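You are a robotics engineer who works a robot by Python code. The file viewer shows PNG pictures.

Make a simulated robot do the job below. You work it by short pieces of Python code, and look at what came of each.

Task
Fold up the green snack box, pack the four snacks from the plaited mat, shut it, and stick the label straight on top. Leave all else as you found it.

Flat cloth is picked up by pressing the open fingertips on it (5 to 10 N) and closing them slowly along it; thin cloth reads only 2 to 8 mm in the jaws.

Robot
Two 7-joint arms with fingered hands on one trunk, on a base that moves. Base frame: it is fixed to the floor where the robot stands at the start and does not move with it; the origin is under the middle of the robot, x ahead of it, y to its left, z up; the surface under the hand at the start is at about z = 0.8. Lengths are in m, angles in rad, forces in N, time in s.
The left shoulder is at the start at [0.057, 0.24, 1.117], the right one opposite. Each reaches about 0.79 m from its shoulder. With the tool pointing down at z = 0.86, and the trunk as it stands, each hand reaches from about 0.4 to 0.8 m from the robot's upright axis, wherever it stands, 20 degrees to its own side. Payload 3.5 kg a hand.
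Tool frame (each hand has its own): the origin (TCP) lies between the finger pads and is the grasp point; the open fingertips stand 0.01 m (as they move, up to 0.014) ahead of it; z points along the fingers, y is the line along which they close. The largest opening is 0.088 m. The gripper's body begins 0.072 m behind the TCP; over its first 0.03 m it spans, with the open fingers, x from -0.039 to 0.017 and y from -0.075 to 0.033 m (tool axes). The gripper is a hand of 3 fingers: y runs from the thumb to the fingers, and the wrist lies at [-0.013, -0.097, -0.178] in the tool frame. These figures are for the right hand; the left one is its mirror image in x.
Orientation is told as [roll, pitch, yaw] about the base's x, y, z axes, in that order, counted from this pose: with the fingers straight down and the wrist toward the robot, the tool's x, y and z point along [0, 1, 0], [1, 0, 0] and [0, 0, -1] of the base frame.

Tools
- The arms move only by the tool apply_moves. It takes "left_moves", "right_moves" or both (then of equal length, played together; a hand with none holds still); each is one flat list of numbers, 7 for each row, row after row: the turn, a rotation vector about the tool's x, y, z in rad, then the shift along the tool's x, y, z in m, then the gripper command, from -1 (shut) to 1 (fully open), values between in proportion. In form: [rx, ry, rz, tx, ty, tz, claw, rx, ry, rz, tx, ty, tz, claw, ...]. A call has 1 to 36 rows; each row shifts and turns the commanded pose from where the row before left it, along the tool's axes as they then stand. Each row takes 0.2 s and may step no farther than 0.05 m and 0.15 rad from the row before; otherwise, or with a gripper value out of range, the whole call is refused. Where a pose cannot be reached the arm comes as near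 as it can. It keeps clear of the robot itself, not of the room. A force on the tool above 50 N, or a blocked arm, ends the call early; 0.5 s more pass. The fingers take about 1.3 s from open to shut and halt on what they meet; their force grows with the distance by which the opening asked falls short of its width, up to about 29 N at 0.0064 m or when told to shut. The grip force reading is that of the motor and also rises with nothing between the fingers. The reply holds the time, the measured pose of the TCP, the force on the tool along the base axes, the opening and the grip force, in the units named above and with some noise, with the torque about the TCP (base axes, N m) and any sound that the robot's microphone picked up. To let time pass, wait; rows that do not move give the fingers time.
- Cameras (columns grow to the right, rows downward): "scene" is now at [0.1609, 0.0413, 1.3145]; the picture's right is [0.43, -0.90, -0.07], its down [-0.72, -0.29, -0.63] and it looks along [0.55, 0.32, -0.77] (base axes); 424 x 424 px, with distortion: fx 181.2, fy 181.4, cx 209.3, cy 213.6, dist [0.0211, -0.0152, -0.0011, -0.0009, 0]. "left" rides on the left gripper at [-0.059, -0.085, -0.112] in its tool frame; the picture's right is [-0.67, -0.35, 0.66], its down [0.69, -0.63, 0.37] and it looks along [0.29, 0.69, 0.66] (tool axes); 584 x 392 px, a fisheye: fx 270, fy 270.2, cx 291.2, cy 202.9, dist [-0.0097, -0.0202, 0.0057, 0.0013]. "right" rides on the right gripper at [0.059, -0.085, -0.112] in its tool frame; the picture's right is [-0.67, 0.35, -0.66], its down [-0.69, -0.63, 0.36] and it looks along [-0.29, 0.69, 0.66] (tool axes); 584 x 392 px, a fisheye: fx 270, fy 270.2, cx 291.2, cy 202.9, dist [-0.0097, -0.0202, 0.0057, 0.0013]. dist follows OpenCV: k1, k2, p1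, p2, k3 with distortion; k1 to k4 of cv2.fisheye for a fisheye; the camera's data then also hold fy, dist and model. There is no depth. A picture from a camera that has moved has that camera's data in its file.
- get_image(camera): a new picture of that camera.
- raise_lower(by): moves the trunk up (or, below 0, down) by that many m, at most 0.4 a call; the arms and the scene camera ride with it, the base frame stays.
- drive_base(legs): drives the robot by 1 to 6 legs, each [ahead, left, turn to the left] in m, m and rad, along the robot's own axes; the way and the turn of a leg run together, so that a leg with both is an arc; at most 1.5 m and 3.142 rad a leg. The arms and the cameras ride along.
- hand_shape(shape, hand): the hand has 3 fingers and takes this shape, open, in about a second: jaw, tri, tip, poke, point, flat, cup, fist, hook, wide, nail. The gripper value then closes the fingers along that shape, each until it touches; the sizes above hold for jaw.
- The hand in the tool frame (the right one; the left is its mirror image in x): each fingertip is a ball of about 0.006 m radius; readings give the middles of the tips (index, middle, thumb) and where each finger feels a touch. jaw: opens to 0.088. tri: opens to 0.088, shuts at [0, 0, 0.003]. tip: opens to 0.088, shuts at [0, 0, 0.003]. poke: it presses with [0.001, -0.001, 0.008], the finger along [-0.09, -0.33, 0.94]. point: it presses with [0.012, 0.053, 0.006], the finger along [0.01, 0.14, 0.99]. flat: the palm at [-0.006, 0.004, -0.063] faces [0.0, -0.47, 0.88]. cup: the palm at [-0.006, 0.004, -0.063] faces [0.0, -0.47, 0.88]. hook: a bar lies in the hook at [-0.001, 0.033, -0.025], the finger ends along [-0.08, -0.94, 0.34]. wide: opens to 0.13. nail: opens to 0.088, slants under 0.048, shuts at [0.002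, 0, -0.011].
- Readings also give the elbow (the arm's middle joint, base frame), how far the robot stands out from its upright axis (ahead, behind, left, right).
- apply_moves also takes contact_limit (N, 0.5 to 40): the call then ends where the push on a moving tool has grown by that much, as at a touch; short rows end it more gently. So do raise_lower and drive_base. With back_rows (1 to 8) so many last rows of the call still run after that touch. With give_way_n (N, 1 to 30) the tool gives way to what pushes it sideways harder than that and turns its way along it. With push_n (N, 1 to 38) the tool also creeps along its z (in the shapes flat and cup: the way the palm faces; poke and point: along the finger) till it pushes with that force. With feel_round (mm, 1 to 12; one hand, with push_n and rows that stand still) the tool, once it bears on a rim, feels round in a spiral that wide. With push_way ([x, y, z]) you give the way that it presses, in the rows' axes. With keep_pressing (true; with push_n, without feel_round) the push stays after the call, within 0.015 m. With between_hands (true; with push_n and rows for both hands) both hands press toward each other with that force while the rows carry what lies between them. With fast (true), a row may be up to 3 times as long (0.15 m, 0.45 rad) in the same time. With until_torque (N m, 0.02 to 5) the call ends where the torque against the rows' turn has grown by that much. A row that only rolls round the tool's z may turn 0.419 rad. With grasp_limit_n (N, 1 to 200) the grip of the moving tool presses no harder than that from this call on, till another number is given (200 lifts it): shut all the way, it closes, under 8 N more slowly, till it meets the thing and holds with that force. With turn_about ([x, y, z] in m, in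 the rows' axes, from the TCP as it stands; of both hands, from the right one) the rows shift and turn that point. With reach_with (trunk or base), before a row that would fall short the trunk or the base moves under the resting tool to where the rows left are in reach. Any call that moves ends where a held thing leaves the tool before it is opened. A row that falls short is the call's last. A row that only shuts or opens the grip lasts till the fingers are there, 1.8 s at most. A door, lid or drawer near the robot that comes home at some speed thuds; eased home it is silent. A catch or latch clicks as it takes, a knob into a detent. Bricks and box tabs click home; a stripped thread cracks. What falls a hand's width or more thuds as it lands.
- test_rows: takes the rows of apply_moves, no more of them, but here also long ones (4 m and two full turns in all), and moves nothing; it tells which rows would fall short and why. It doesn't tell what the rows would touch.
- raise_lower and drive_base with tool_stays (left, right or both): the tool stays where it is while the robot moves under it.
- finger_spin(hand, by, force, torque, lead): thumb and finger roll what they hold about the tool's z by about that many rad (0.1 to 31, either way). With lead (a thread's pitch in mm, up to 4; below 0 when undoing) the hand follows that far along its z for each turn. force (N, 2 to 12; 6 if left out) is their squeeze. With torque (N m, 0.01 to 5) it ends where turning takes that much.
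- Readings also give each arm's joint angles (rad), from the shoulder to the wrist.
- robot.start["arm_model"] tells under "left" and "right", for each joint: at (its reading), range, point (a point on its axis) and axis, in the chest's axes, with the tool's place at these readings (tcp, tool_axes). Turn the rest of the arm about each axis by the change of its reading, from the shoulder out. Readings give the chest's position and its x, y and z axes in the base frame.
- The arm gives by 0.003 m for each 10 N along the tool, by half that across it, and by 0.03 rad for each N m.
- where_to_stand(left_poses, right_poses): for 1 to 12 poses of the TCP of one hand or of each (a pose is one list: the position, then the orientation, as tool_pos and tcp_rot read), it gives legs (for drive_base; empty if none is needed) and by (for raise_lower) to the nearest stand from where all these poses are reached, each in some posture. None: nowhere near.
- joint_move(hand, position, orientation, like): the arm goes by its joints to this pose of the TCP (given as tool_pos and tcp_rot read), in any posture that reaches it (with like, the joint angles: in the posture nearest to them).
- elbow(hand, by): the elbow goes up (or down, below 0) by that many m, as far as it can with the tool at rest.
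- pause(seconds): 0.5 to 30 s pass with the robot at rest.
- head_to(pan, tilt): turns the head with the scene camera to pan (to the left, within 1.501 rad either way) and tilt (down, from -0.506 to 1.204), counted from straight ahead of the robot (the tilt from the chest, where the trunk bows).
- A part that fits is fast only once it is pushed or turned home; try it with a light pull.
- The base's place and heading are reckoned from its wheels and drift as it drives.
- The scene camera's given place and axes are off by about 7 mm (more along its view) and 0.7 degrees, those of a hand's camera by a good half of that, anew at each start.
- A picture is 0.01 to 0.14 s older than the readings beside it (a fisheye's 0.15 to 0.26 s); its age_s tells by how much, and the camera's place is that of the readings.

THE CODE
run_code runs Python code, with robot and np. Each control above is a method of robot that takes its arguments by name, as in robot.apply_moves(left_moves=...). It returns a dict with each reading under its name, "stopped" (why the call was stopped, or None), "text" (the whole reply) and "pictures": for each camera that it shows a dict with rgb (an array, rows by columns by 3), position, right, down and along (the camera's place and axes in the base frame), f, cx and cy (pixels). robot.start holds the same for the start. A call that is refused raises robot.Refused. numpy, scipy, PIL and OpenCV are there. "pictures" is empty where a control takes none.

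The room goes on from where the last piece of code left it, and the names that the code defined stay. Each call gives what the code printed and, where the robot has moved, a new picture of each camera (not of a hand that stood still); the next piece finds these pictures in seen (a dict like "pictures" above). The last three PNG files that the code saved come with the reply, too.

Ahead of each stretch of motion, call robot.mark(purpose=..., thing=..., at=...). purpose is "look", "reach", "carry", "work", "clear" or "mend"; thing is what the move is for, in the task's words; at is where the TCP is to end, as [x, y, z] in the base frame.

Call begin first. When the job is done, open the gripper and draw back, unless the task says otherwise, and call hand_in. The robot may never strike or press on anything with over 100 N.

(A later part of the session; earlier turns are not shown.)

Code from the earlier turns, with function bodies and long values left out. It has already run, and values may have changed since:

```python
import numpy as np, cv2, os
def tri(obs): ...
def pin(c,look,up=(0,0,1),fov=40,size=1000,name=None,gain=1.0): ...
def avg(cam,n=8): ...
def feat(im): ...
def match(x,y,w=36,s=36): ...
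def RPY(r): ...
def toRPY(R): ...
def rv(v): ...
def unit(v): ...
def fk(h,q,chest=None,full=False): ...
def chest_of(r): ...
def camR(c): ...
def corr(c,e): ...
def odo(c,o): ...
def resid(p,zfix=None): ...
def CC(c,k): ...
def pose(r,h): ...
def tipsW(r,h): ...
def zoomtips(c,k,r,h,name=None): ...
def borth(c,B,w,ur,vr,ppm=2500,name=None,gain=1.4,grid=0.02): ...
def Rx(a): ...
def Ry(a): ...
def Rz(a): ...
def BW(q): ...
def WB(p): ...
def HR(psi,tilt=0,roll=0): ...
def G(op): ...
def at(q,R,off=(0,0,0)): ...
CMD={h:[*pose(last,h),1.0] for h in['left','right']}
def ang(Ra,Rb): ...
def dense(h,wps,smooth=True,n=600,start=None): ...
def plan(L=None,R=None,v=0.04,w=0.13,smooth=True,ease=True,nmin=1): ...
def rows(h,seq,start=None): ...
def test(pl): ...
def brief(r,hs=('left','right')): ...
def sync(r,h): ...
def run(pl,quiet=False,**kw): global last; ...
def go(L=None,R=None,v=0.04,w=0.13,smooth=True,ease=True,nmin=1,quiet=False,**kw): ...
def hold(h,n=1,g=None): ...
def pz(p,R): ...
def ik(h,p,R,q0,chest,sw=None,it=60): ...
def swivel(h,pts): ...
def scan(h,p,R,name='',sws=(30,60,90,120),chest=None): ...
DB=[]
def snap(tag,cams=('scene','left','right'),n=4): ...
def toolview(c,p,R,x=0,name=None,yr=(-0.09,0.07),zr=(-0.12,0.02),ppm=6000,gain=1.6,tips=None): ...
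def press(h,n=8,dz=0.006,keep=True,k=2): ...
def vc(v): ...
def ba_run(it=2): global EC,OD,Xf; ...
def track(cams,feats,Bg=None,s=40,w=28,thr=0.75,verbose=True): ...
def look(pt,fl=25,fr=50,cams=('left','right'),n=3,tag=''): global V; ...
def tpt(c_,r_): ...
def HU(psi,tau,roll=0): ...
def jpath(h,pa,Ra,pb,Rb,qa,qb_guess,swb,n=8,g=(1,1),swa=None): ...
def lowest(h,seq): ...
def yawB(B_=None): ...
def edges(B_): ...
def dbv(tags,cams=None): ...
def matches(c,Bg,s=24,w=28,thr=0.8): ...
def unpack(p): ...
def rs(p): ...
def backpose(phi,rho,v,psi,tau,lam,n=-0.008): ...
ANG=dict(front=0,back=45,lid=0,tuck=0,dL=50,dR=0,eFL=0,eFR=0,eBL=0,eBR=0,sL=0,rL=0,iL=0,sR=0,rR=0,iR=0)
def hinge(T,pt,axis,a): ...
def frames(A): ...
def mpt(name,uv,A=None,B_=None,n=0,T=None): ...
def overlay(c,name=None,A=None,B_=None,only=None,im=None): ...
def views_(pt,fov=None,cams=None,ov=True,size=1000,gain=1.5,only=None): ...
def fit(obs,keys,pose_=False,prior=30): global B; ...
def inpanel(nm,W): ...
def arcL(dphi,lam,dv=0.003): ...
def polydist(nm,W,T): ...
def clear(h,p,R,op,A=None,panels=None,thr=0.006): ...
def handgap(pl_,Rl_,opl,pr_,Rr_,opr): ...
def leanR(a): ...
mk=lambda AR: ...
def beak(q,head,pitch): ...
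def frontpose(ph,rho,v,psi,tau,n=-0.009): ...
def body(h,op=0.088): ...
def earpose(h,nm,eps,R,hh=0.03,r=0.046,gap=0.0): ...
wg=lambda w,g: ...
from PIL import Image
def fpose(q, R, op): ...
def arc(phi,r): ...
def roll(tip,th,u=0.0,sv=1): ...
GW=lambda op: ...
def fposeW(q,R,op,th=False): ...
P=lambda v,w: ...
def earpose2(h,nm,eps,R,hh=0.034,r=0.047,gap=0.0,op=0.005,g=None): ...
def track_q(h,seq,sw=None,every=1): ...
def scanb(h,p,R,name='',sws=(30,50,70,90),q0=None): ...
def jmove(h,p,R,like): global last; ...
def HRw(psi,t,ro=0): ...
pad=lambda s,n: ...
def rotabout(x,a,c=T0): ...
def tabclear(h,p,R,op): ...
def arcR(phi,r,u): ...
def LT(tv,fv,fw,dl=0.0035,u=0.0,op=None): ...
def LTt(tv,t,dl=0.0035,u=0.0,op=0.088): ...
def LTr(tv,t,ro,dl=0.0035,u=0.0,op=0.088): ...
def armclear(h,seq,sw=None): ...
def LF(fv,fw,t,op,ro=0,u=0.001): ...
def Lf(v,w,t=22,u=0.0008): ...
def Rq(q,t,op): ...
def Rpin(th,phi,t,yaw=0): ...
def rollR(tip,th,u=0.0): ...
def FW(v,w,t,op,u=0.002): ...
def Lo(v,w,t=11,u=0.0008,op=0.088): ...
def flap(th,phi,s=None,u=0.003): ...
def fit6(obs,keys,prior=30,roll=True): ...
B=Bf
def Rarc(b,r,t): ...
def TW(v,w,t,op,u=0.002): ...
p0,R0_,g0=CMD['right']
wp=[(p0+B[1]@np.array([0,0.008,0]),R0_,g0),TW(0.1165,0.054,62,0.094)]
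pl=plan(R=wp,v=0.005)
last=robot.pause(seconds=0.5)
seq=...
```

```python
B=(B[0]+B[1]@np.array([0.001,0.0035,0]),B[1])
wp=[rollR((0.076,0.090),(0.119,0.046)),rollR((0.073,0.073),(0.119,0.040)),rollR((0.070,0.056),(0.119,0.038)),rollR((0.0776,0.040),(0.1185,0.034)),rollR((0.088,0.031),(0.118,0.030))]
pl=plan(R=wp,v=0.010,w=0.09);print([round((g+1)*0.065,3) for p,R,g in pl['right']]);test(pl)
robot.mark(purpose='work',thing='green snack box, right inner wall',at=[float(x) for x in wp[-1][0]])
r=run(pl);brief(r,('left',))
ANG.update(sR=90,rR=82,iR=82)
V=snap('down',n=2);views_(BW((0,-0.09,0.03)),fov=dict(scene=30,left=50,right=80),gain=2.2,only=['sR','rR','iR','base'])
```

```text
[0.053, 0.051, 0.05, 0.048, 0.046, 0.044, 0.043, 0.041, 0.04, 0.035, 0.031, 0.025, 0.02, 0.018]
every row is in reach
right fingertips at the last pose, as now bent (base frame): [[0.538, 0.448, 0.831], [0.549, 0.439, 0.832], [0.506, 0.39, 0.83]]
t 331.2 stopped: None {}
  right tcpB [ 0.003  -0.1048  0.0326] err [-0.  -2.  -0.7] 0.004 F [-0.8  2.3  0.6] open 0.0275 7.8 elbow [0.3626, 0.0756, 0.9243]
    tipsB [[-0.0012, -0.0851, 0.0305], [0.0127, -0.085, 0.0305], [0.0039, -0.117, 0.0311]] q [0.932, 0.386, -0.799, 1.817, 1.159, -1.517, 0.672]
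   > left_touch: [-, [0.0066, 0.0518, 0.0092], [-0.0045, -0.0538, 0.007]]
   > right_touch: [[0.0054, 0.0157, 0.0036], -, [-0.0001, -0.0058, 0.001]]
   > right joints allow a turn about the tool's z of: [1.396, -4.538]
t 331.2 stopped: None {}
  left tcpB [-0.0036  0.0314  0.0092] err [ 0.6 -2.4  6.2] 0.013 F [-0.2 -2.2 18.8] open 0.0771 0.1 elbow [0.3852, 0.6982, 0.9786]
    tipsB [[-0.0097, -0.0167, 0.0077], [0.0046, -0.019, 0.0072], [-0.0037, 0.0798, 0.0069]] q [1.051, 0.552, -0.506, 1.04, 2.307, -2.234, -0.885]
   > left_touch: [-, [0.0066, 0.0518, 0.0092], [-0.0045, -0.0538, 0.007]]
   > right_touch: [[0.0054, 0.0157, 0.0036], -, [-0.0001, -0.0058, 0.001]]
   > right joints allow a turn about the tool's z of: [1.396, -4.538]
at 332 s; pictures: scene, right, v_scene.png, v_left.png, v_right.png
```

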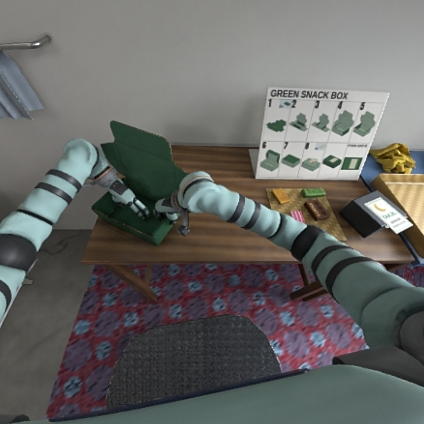

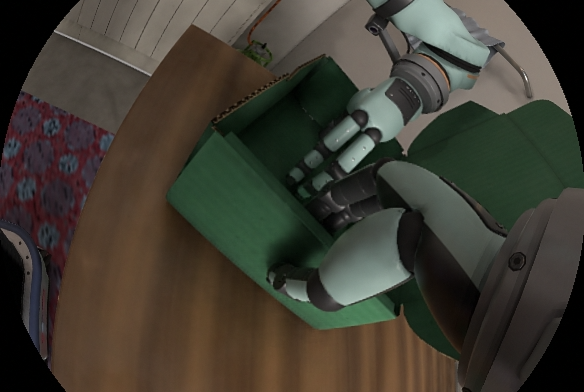

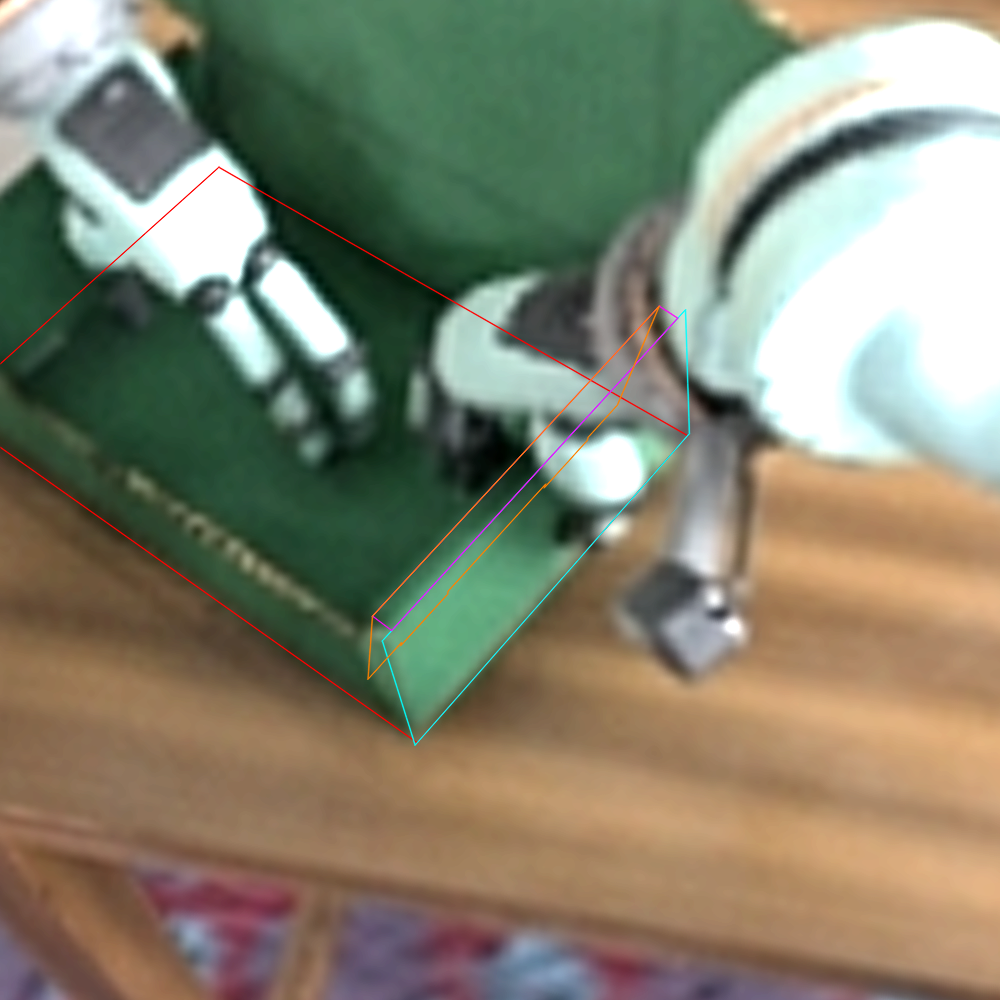

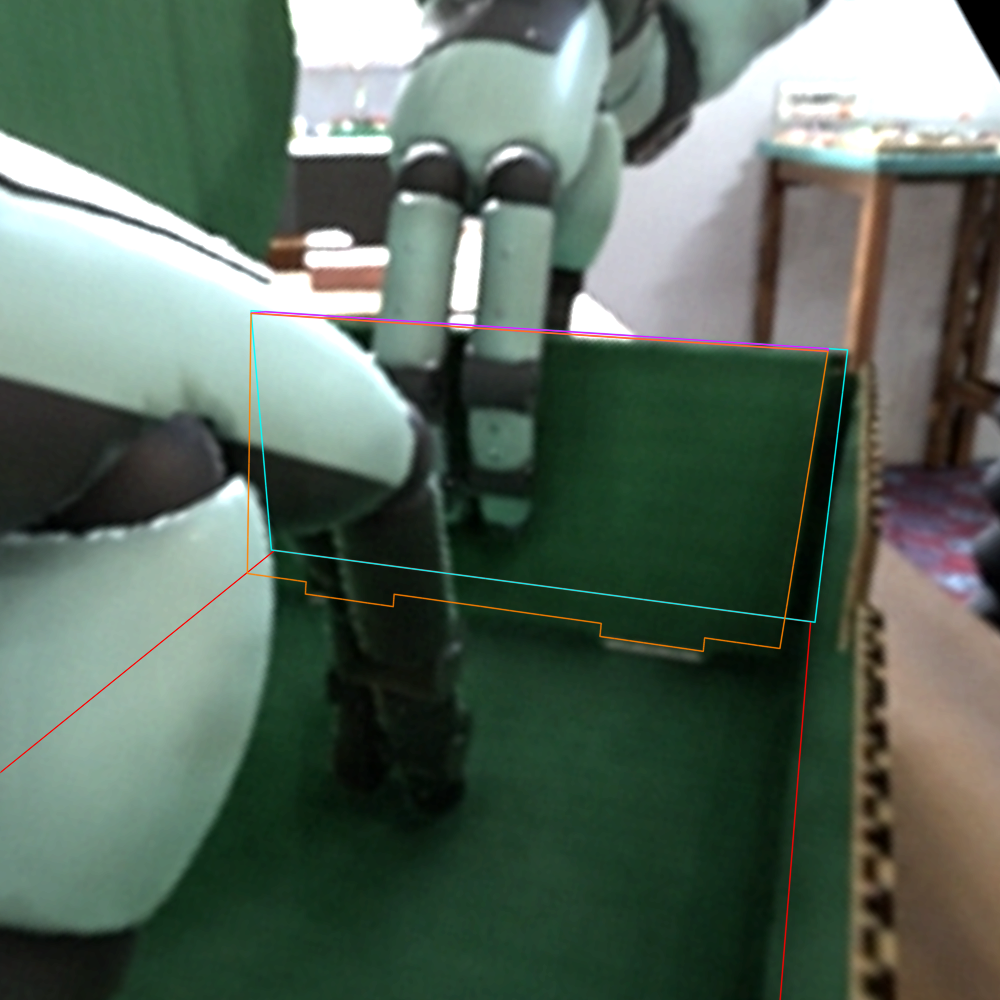

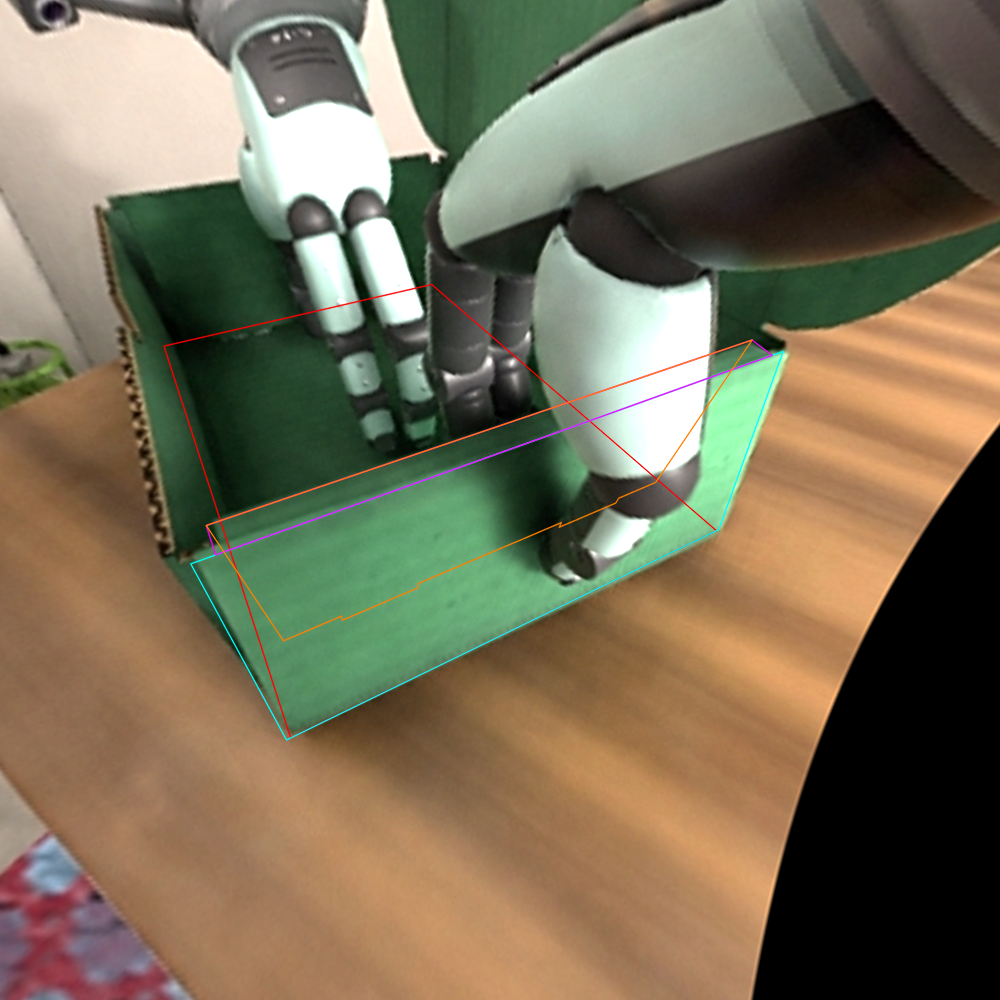

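```python
Rv=HR(90,0)
def PW(v,w,op): return (BW((0.003,-v,w)),Rv,GW(op))
robot.mark(purpose='work',thing='green snack box, right inner wall tabs',at=[float(x) for x in PW(0.1065,0.015,0.004)[0]])
seq=[PW(0.101,0.029,0.030),PW(0.0995,0.022,0.030),PW(0.099,0.016,0.030),PW(0.100,0.015,0.025),PW(0.102,0.015,0.019),PW(0.104,0.015,0.013),PW(0.1058,0.015,0.008),PW(0.1065,0.015,0.003),PW(0.1065,0.015,0.003),PW(0.1065,0.015,0.003)]
r=run({'right':seq});brief(r,('left',))
ANG.update(sR=90,rR=89,iR=91)
V=snap('click',n=2);views_(BW((0,-0.09,0.03)),fov=dict(scene=30,left=50,right=80),gain=2.5,ov=False)
```

```text
t 334.7 stopped: None {}
  right tcpB [ 0.0031 -0.1064  0.0146] err [ 0.1  0.  -0.4] 0.005 F [ 1.  -0.6 -0.4] open 0.0125 28.3 elbow [0.3626, 0.0727, 0.9217]
    tipsB [[-0.0033, -0.0952, 0.0129], [0.0118, -0.096, 0.0127], [0.0033, -0.1107, 0.0143]] q [0.922, 0.379, -0.824, 1.784, 1.145, -1.508, 0.658]
   > left_mean force: [-0.23, 0.89, 20.21]
   > left_touch: [-, [0.0069, 0.0497, 0.0099], [-0.0035, -0.0531, 0.0055]]
   > right_mean force: [1.87, -1.55, -0.17]
   > right_touch: [[0.0058, 0.0084, 0.0024], [-0.0088, 0.0085, 0.0012], [0.0007, -0.0016, -0.0001]]
   > right joints allow a turn about the tool's z of: [1.396, -4.538]
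t 334.7 stopped: None {}
  left tcpB [-0.0033  0.0329  0.0095] err [ 1.6 -1.3  6.5] 0.011 F [-1.2  0.9 19.4] open 0.0761 0.0 elbow [0.3868, 0.6991, 0.977]
    tipsB [[-0.0093, -0.0152, 0.0079], [0.005, -0.0146, 0.008], [-0.0017, 0.0804, 0.0079]] q [1.051, 0.553, -0.506, 1.04, 2.309, -2.234, -0.885]
   > left_mean force: [-0.23, 0.89, 20.21]
   > left_touch: [-, [0.0069, 0.0497, 0.0099], [-0.0035, -0.0531, 0.0055]]
   > right_mean force: [1.87, -1.55, -0.17]
   > right_touch: [[0.0058, 0.0084, 0.0024], [-0.0088, 0.0085, 0.0012], [0.0007, -0.0016, -0.0001]]
   > right joints allow a turn about the tool's z of: [1.396, -4.538]
at 335 s; pictures: scene, right, v_scene.png, v_left.png, v_right.png
```

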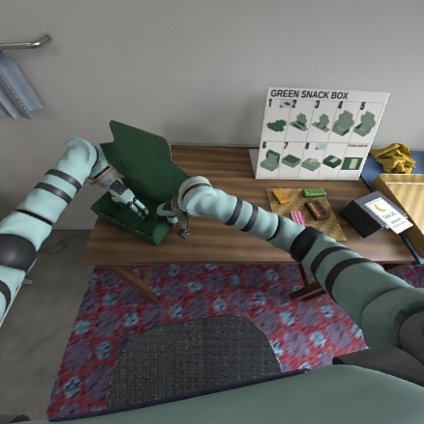

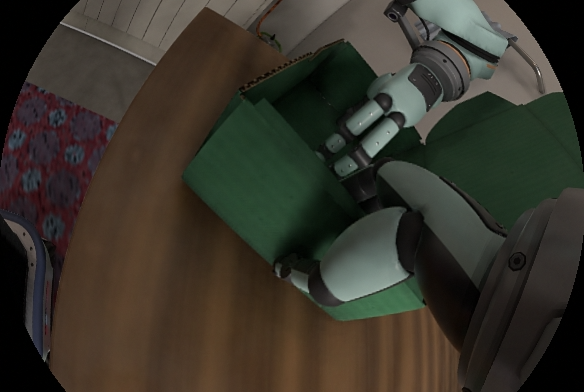

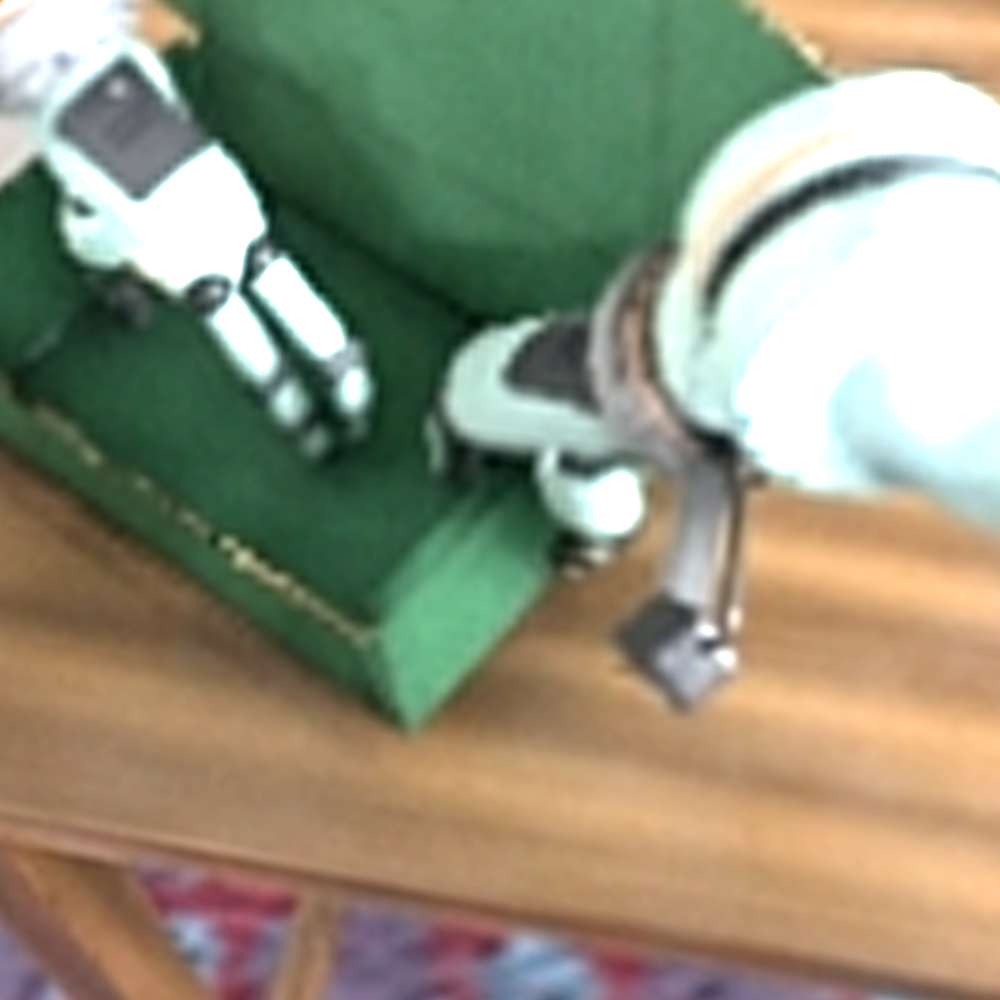

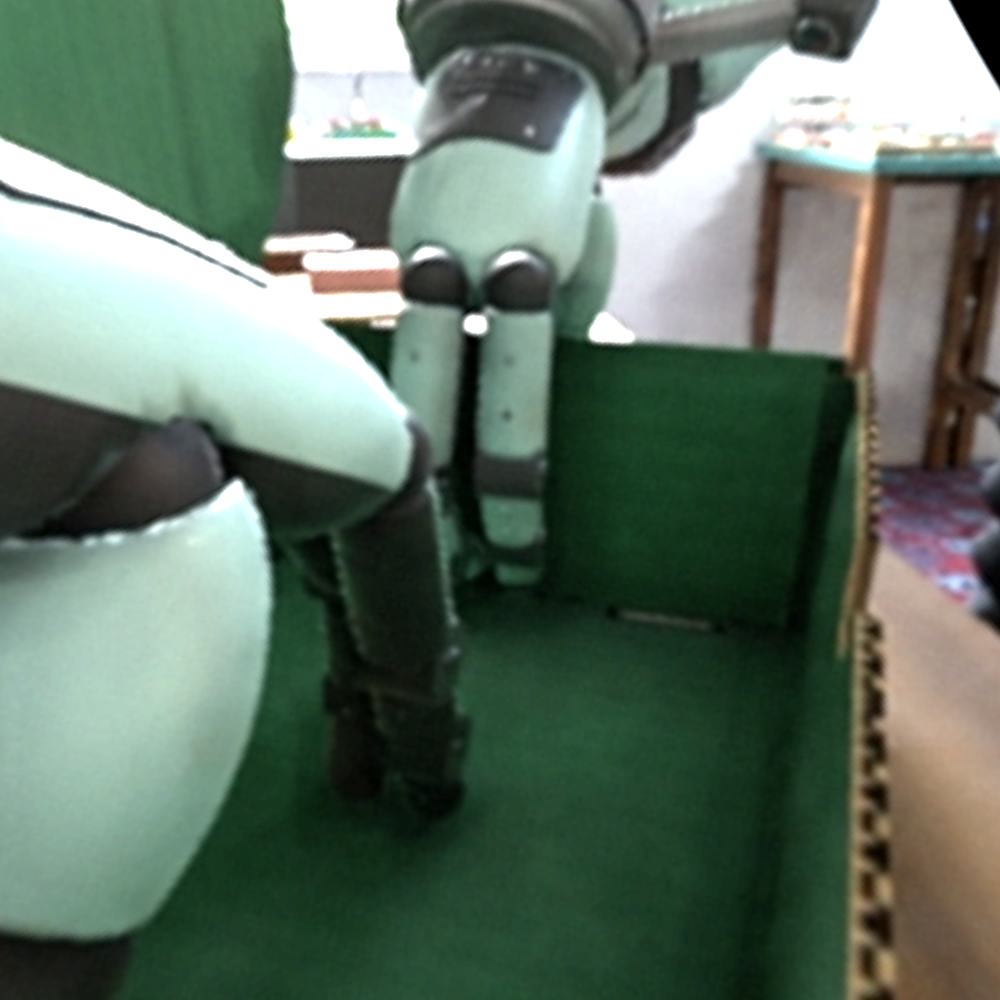

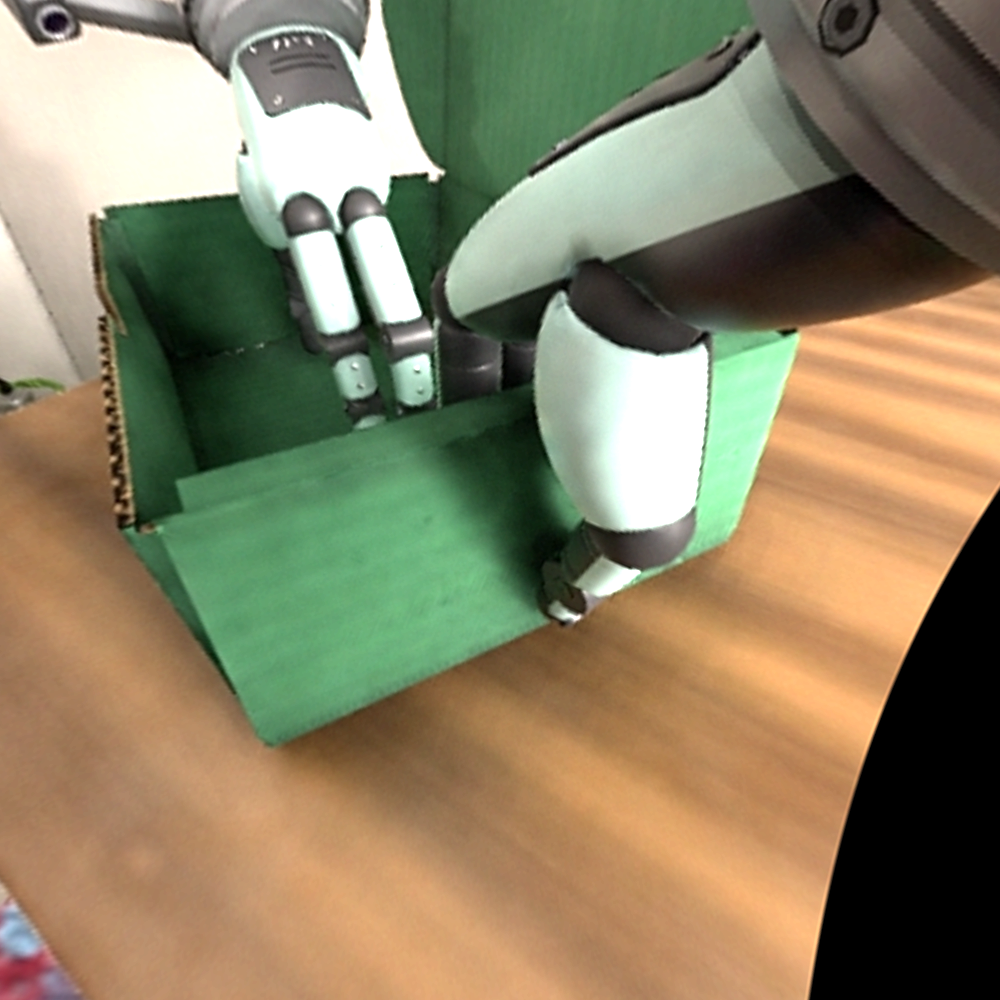

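```python
seq=[PW(0.1065,0.013,0.0),PW(0.1065,0.011,0.0),PW(0.1065,0.010,0.0),PW(0.1065,0.010,0.0)]
robot.mark(purpose='work',thing='green snack box, right inner wall tabs',at=[float(x) for x in seq[-1][0]])
r=run({'right':seq});brief(r,('left',))
V=snap('click2',n=3);views_(BW((0,-0.1,0.02)),fov=dict(scene=30,left=36,right=80),gain=3,ov=False,cams=['left','right'])
```

```text
t 336.5 stopped: None {}
  right tcpB [ 0.0041 -0.1069  0.0131] err [ 0.7 -0.9  3.1] 0.006 F [ 1.2 -1.8 10.8] open 0.012 28.7 elbow [0.3575, 0.0754, 0.9204]
    tipsB [[-0.0023, -0.0956, 0.0115], [0.0128, -0.0964, 0.0113], [0.0043, -0.1112, 0.0128]] q [0.918, 0.379, -0.824, 1.78, 1.14, -1.496, 0.648]
   > left_touch: [-, [0.0073, 0.0511, 0.0099], [-0.0033, -0.0534, 0.0062]]
   > right_touch: [[0.006, 0.0078, 0.0021], [-0.0094, 0.0076, 0.0013], [0.0, -0.0021, 0.0009]]
   > right joints allow a turn about the tool's z of: [1.396, -4.538]
t 336.5 stopped: None {}
  left tcpB [-0.0036  0.0331  0.0096] err [ 1.5 -1.   6.6] 0.011 F [ 0.2  2.9 19.9] open 0.0767 0.0 elbow [0.3861, 0.6982, 0.9758]
    tipsB [[-0.0096, -0.015, 0.008], [0.0047, -0.0144, 0.008], [-0.0019, 0.0806, 0.008]] q [1.052, 0.552, -0.504, 1.035, 2.306, -2.234, -0.888]
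   > left_touch: [-, [0.0073, 0.0511, 0.0099], [-0.0033, -0.0534, 0.0062]]
   > right_touch: [[0.006, 0.0078, 0.0021], [-0.0094, 0.0076, 0.0013], [0.0, -0.0021, 0.0009]]
   > right joints allow a turn about the tool's z of: [1.396, -4.538]
at 338 s; pictures: scene, v_left.png, v_right.png
```

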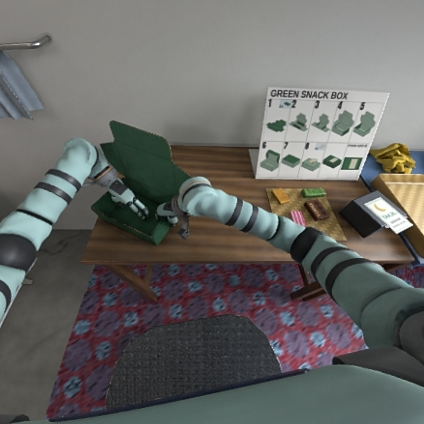

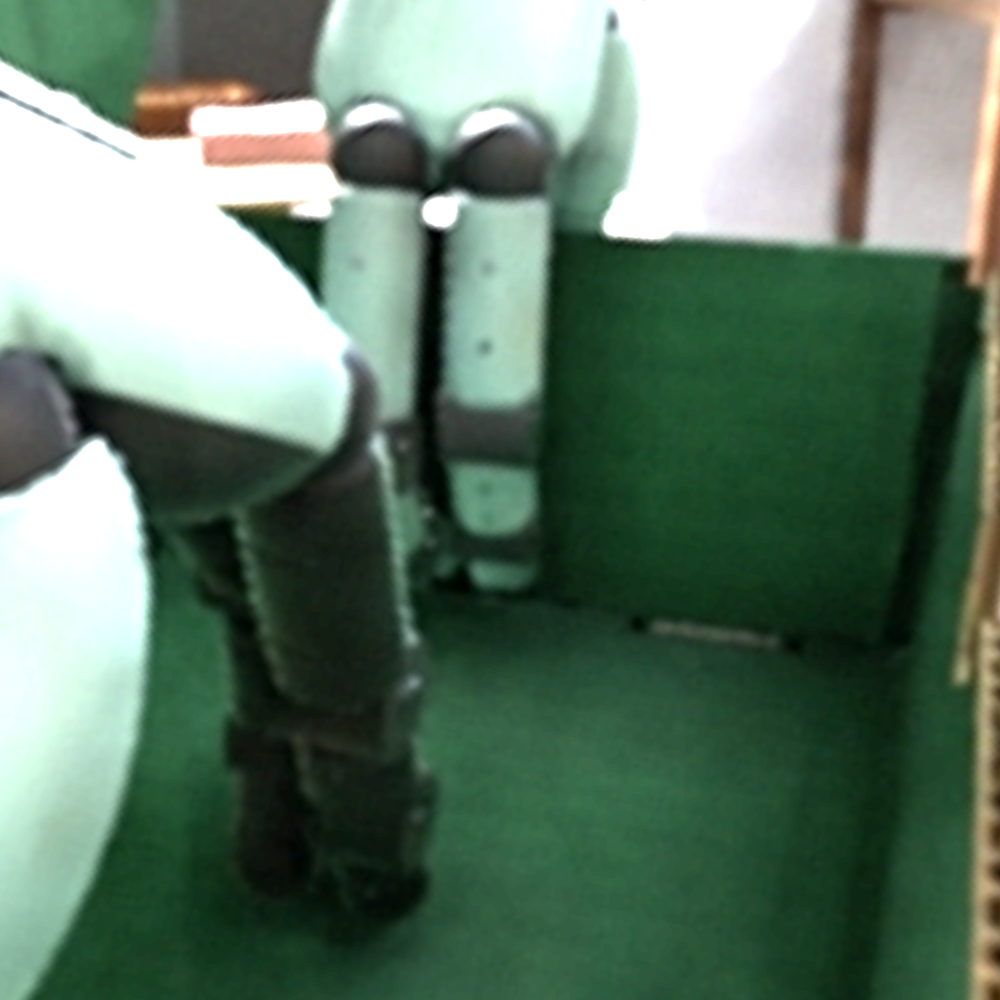

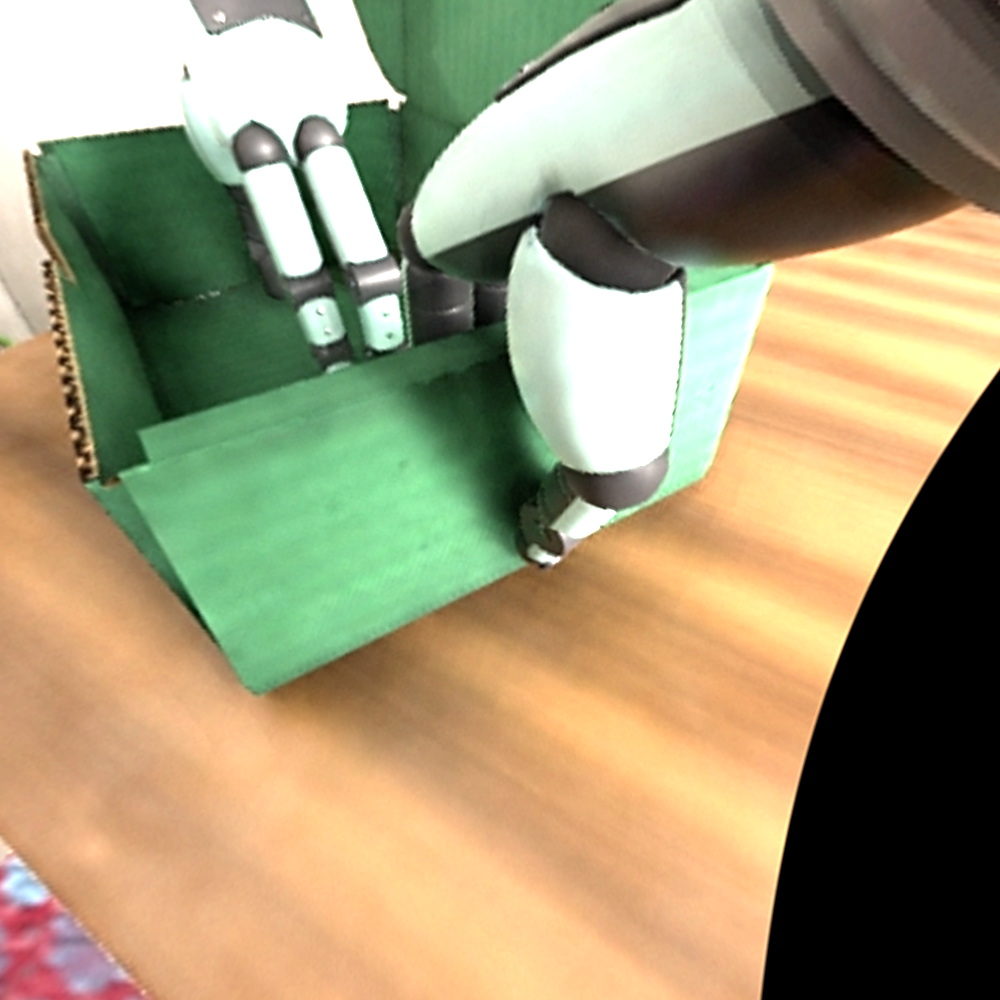

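```python
for i,(tag,d,rr) in enumerate(DB):
    if 'heard' in rr or i>=len(DB)-2:
        print(i,tag,rr.get('heard'),rr['time'])
        for h in('left','right'): print('  ',h,rr[h+'_opening'],rr[h+'_gripper_force'],rr[h+'_contact_force'],rr.get(h+'_touch'),rr.get(h+'_fingertips'))
print([t for t,_,_ in DB])
V=snap('click3',n=8)
c=pin(V['left'],BW((-0.04,-0.10,0.005)),fov=16,size=1000,gain=5,up=(0,0,1));Image.fromarray(c['rgb']).save('a.png')
c2=pin(V['right'],BW((-0.062,-0.10,0.05)),fov=36,size=1000,gain=2,up=(0,0,1));Image.fromarray(c2['rgb']).save('b.png')
c3=pin(V['right'],BW((-0.03,0.10,0.005)),fov=16,size=1000,gain=4,up=(0,0,1));Image.fromarray(c3['rgb']).save('c.png')
```

```text
38 sLpinch2 click, click 165.6
   left 0.0103 29.0 [-0.5, 0.4, -0.3] [[-0.0078, 0.0085, 0.0021], [0.0088, 0.0075, 0.0013], [-0.002, -0.0021, 0.0003]] [[-0.0081, 0.0114, 0.0019], [0.0084, 0.0114, 0.0016], [-0.0017, -0.0049, 0.0003]]
   right 0.0058 0.0 [-1.0, -0.2, 0.0] [None, [-0.0131, 0.0185, 0.0032], None] [[0.0046, 0.009, 0.0042], [-0.0094, 0.0092, 0.0023], [0.0002, -0.0086, 0.0025]]
75 click None 334.7
   left 0.0761 0.0 [-0.5, 1.4, 19.4] [None, [0.0069, 0.0497, 0.0099], [-0.0035, -0.0531, 0.0055]] [[-0.0052, 0.0481, 0.003], [0.0091, 0.0473, 0.003], [0.0008, -0.0476, 0.0002]]
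   right 0.0125 28.3 [0.5, -1.1, -0.4] [[0.0058, 0.0084, 0.0024], [-0.0088, 0.0085, 0.0012], [0.0007, -0.0016, -0.0001]] [[0.0064, 0.0112, 0.0017], [-0.0087, 0.0105, 0.0019], [-0.0003, -0.0043, 0.0003]]
76 click2 None 336.5
   left 0.0767 0.0 [1.7, 2.3, 19.9] [None, [0.0073, 0.0511, 0.0099], [-0.0033, -0.0534, 0.0062]] [[-0.0052, 0.0481, 0.003], [0.0091, 0.0473, 0.003], [0.0008, -0.0476, 0.0002]]
   right 0.012 28.7 [0.0, -2.2, 10.8] [[0.006, 0.0078, 0.0021], [-0.0094, 0.0076, 0.0013], [0.0, -0.0021, 0.0009]] [[0.0064, 0.0112, 0.0017], [-0.0087, 0.0105, 0.0019], [-0.0003, -0.0043, 0.0003]]
['hoverR', 'hover2', 'held', 'scoop1', '', 'x', 'predrag', 'dragged', 'wide', 'dragged', 'rot', 'rot2', 'b45', 'b90', 'in', 'b97', 'b122', 'brel', 'b145', 'brel2', 'prefront', 'f100', 'f130', 'f140', 'preear', 'eFL', 'eBL', 's', 'presL', 'sL85', 'sL90', 'sL90b', 'bpull', 'sLback', 'prefr', 'frup', 'sL170', 'sLpinch', 'sLpinch2', 'eFR', 'rot1', 'rot2', 'hold2', 'eFR2', 'preEB', 'rot3', 'eBR', 'presR', 'sR55', 'overears', 'hooked', 'pulled', 'pulled2', 'loaded', 'pulled3', 'refit', 'pinchR', 'hook', 'up60', 'rest', 'holdL', 'preroll', 'slid', 'hook2', 'hook2b', 'hover2', 'step', 'up90', 'under', 'horiz', 'up2', 'up3', 'up3b', 'touch', 'down', 'click', 'click2']
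at 342 s; pictures: a.png, b.png, c.png
```

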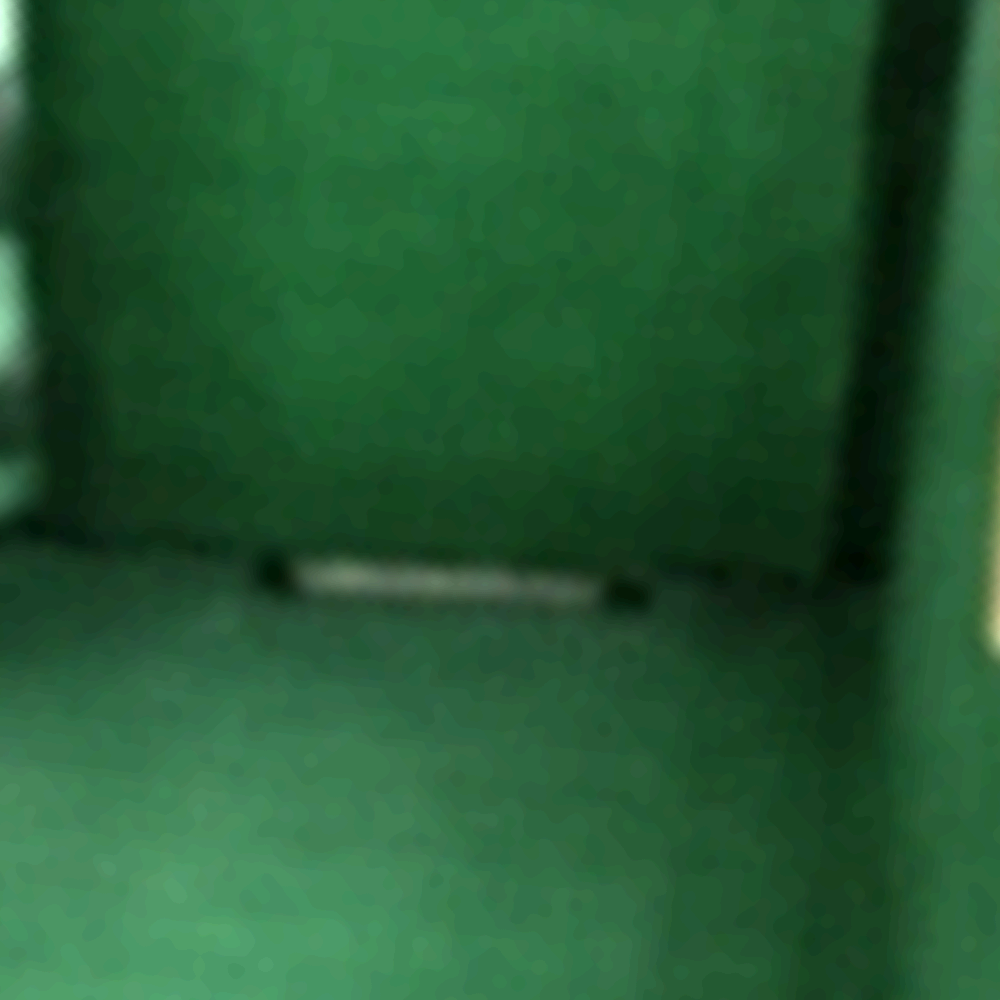

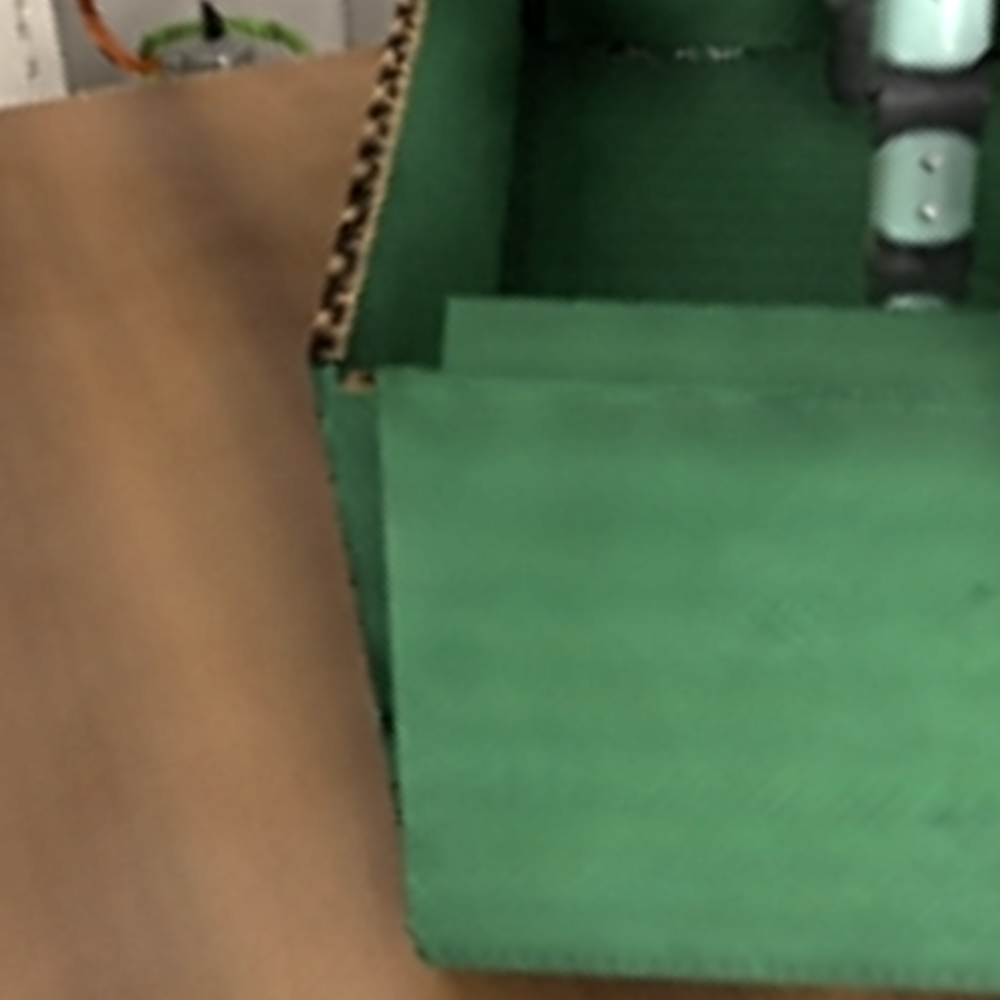

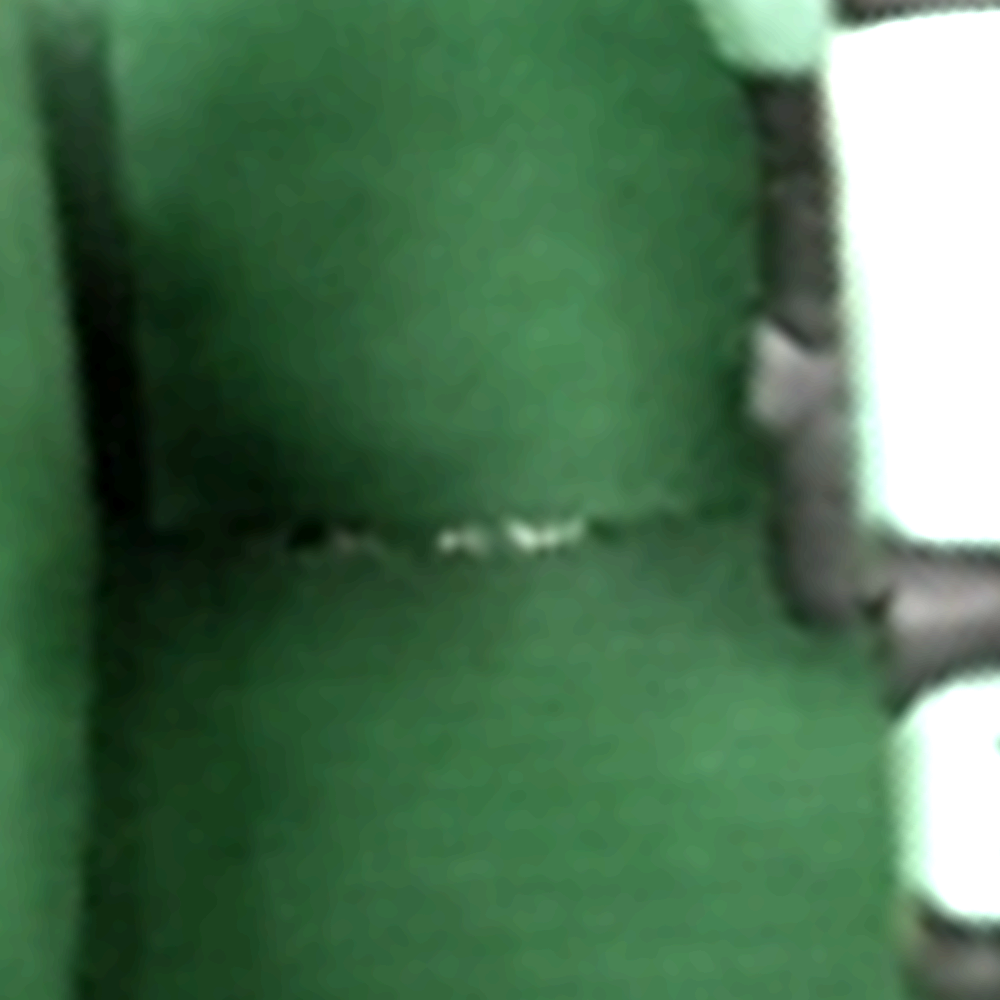

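```python
seq=[(BW((0.003,-0.1065,0.0105)),HR(90,t),-1.0) for t in(-2.5,-5,-7.5,-9,-9)]
robot.mark(purpose='work',thing='green snack box, right inner wall tabs',at=[float(x) for x in seq[-1][0]])
r=run({'right':seq});brief(r,('left',))
V=snap('click4',n=4)
c=pin(V['left'],BW((-0.04,-0.10,0.005)),fov=16,size=700,gain=5,up=(0,0,1));Image.fromarray(c['rgb']).save('a.png')
c2=pin(V['right'],BW((-0.03,-0.10,0.05)),fov=60,size=800,gain=2,up=(0,0,1));Image.fromarray(c2['rgb']).save('b.png')
```

```text
t 343.3 stopped: None {}
  right tcpB [ 0.0033 -0.1053  0.0126] err [0.9 0.8 2.1] 0.013 F [1.2 2.9 8.6] open 0.0119 28.9 elbow [0.3803, 0.0955, 0.9388]
    tipsB [[-0.0035, -0.0956, 0.0093], [0.0104, -0.0954, 0.0108], [0.0018, -0.1117, 0.0126]] q [1.021, 0.342, -0.857, 1.679, 1.283, -1.651, 0.724]
   > left_touch: [-, [0.0075, 0.0532, 0.0096], [-0.0041, -0.0528, 0.0048]]
   > right_touch: [[0.0065, 0.007, 0.0012], [-0.0051, 0.007, 0.0027], [0.001, -0.0028, 0.0011]]
   > right joints allow a turn about the tool's z of: [1.571, -1.745]
t 343.3 stopped: None {}
  left tcpB [-0.0035  0.0308  0.0081] err [ 0.3 -2.9  5.1] 0.015 F [ 0.4 -0.7 17.5] open 0.0773 0.0 elbow [0.3861, 0.6982, 0.9758]
    tipsB [[-0.0101, -0.0172, 0.0065], [0.0045, -0.0202, 0.006], [-0.0027, 0.0795, 0.0066]] q [1.052, 0.55, -0.508, 1.037, 2.309, -2.238, -0.888]
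   > left_touch: [-, [0.0075, 0.0532, 0.0096], [-0.0041, -0.0528, 0.0048]]
   > right_touch: [[0.0065, 0.007, 0.0012], [-0.0051, 0.007, 0.0027], [0.001, -0.0028, 0.0011]]
   > right joints allow a turn about the tool's z of: [1.571, -1.745]
at 345 s; pictures: scene, right, a.png, b.png
```

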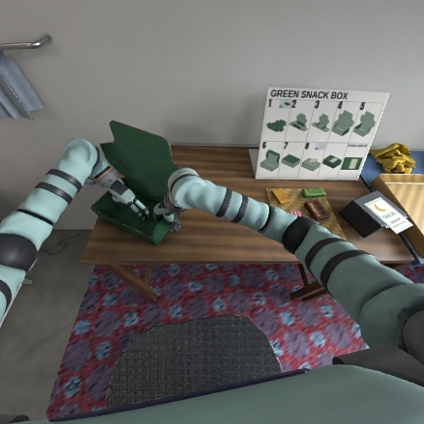

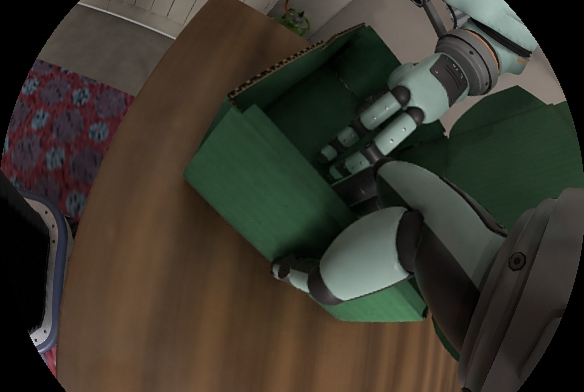

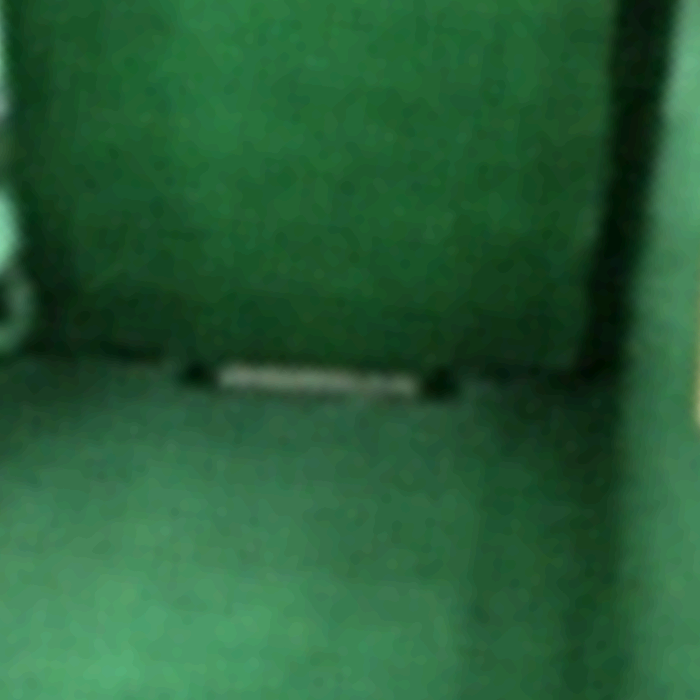

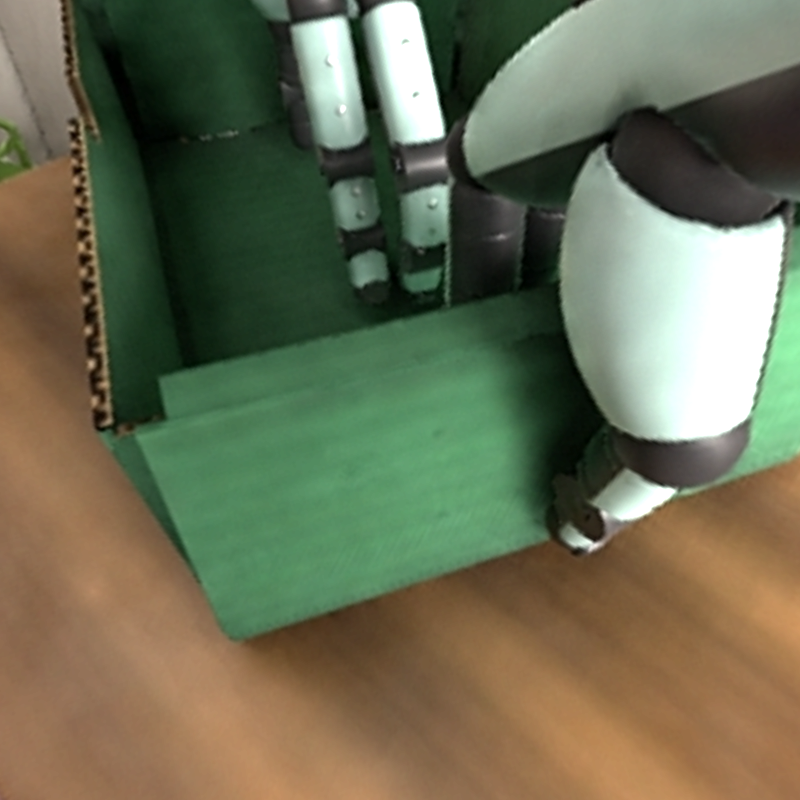

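```python
tag,d,rr=DB[38];cc=CC(d['right'],'right');pl_,Rl_=pose(rr,'left')
tgt=pl_+np.array([0,0,-0.008])-0.035*Rl_[:,0]*np.sign(Rl_[0,0])
print(np.linalg.norm(tgt-cc['position']),cc['position']-tgt, V['left']['position']-BW((-0.04,-0.10,0.005)))
pin(cc,tgt,fov=26,size=900,gain=4,name='a.png')
pin(V['left'],BW((-0.03,-0.10,0.012)),fov=26,size=900,gain=4,name='b.png');
```

```text
0.2367355538973239 [-0.2009 -0.0997  0.0757] [0.1028 0.2015 0.1131]
at 345 s; pictures: a.png, b.png
```

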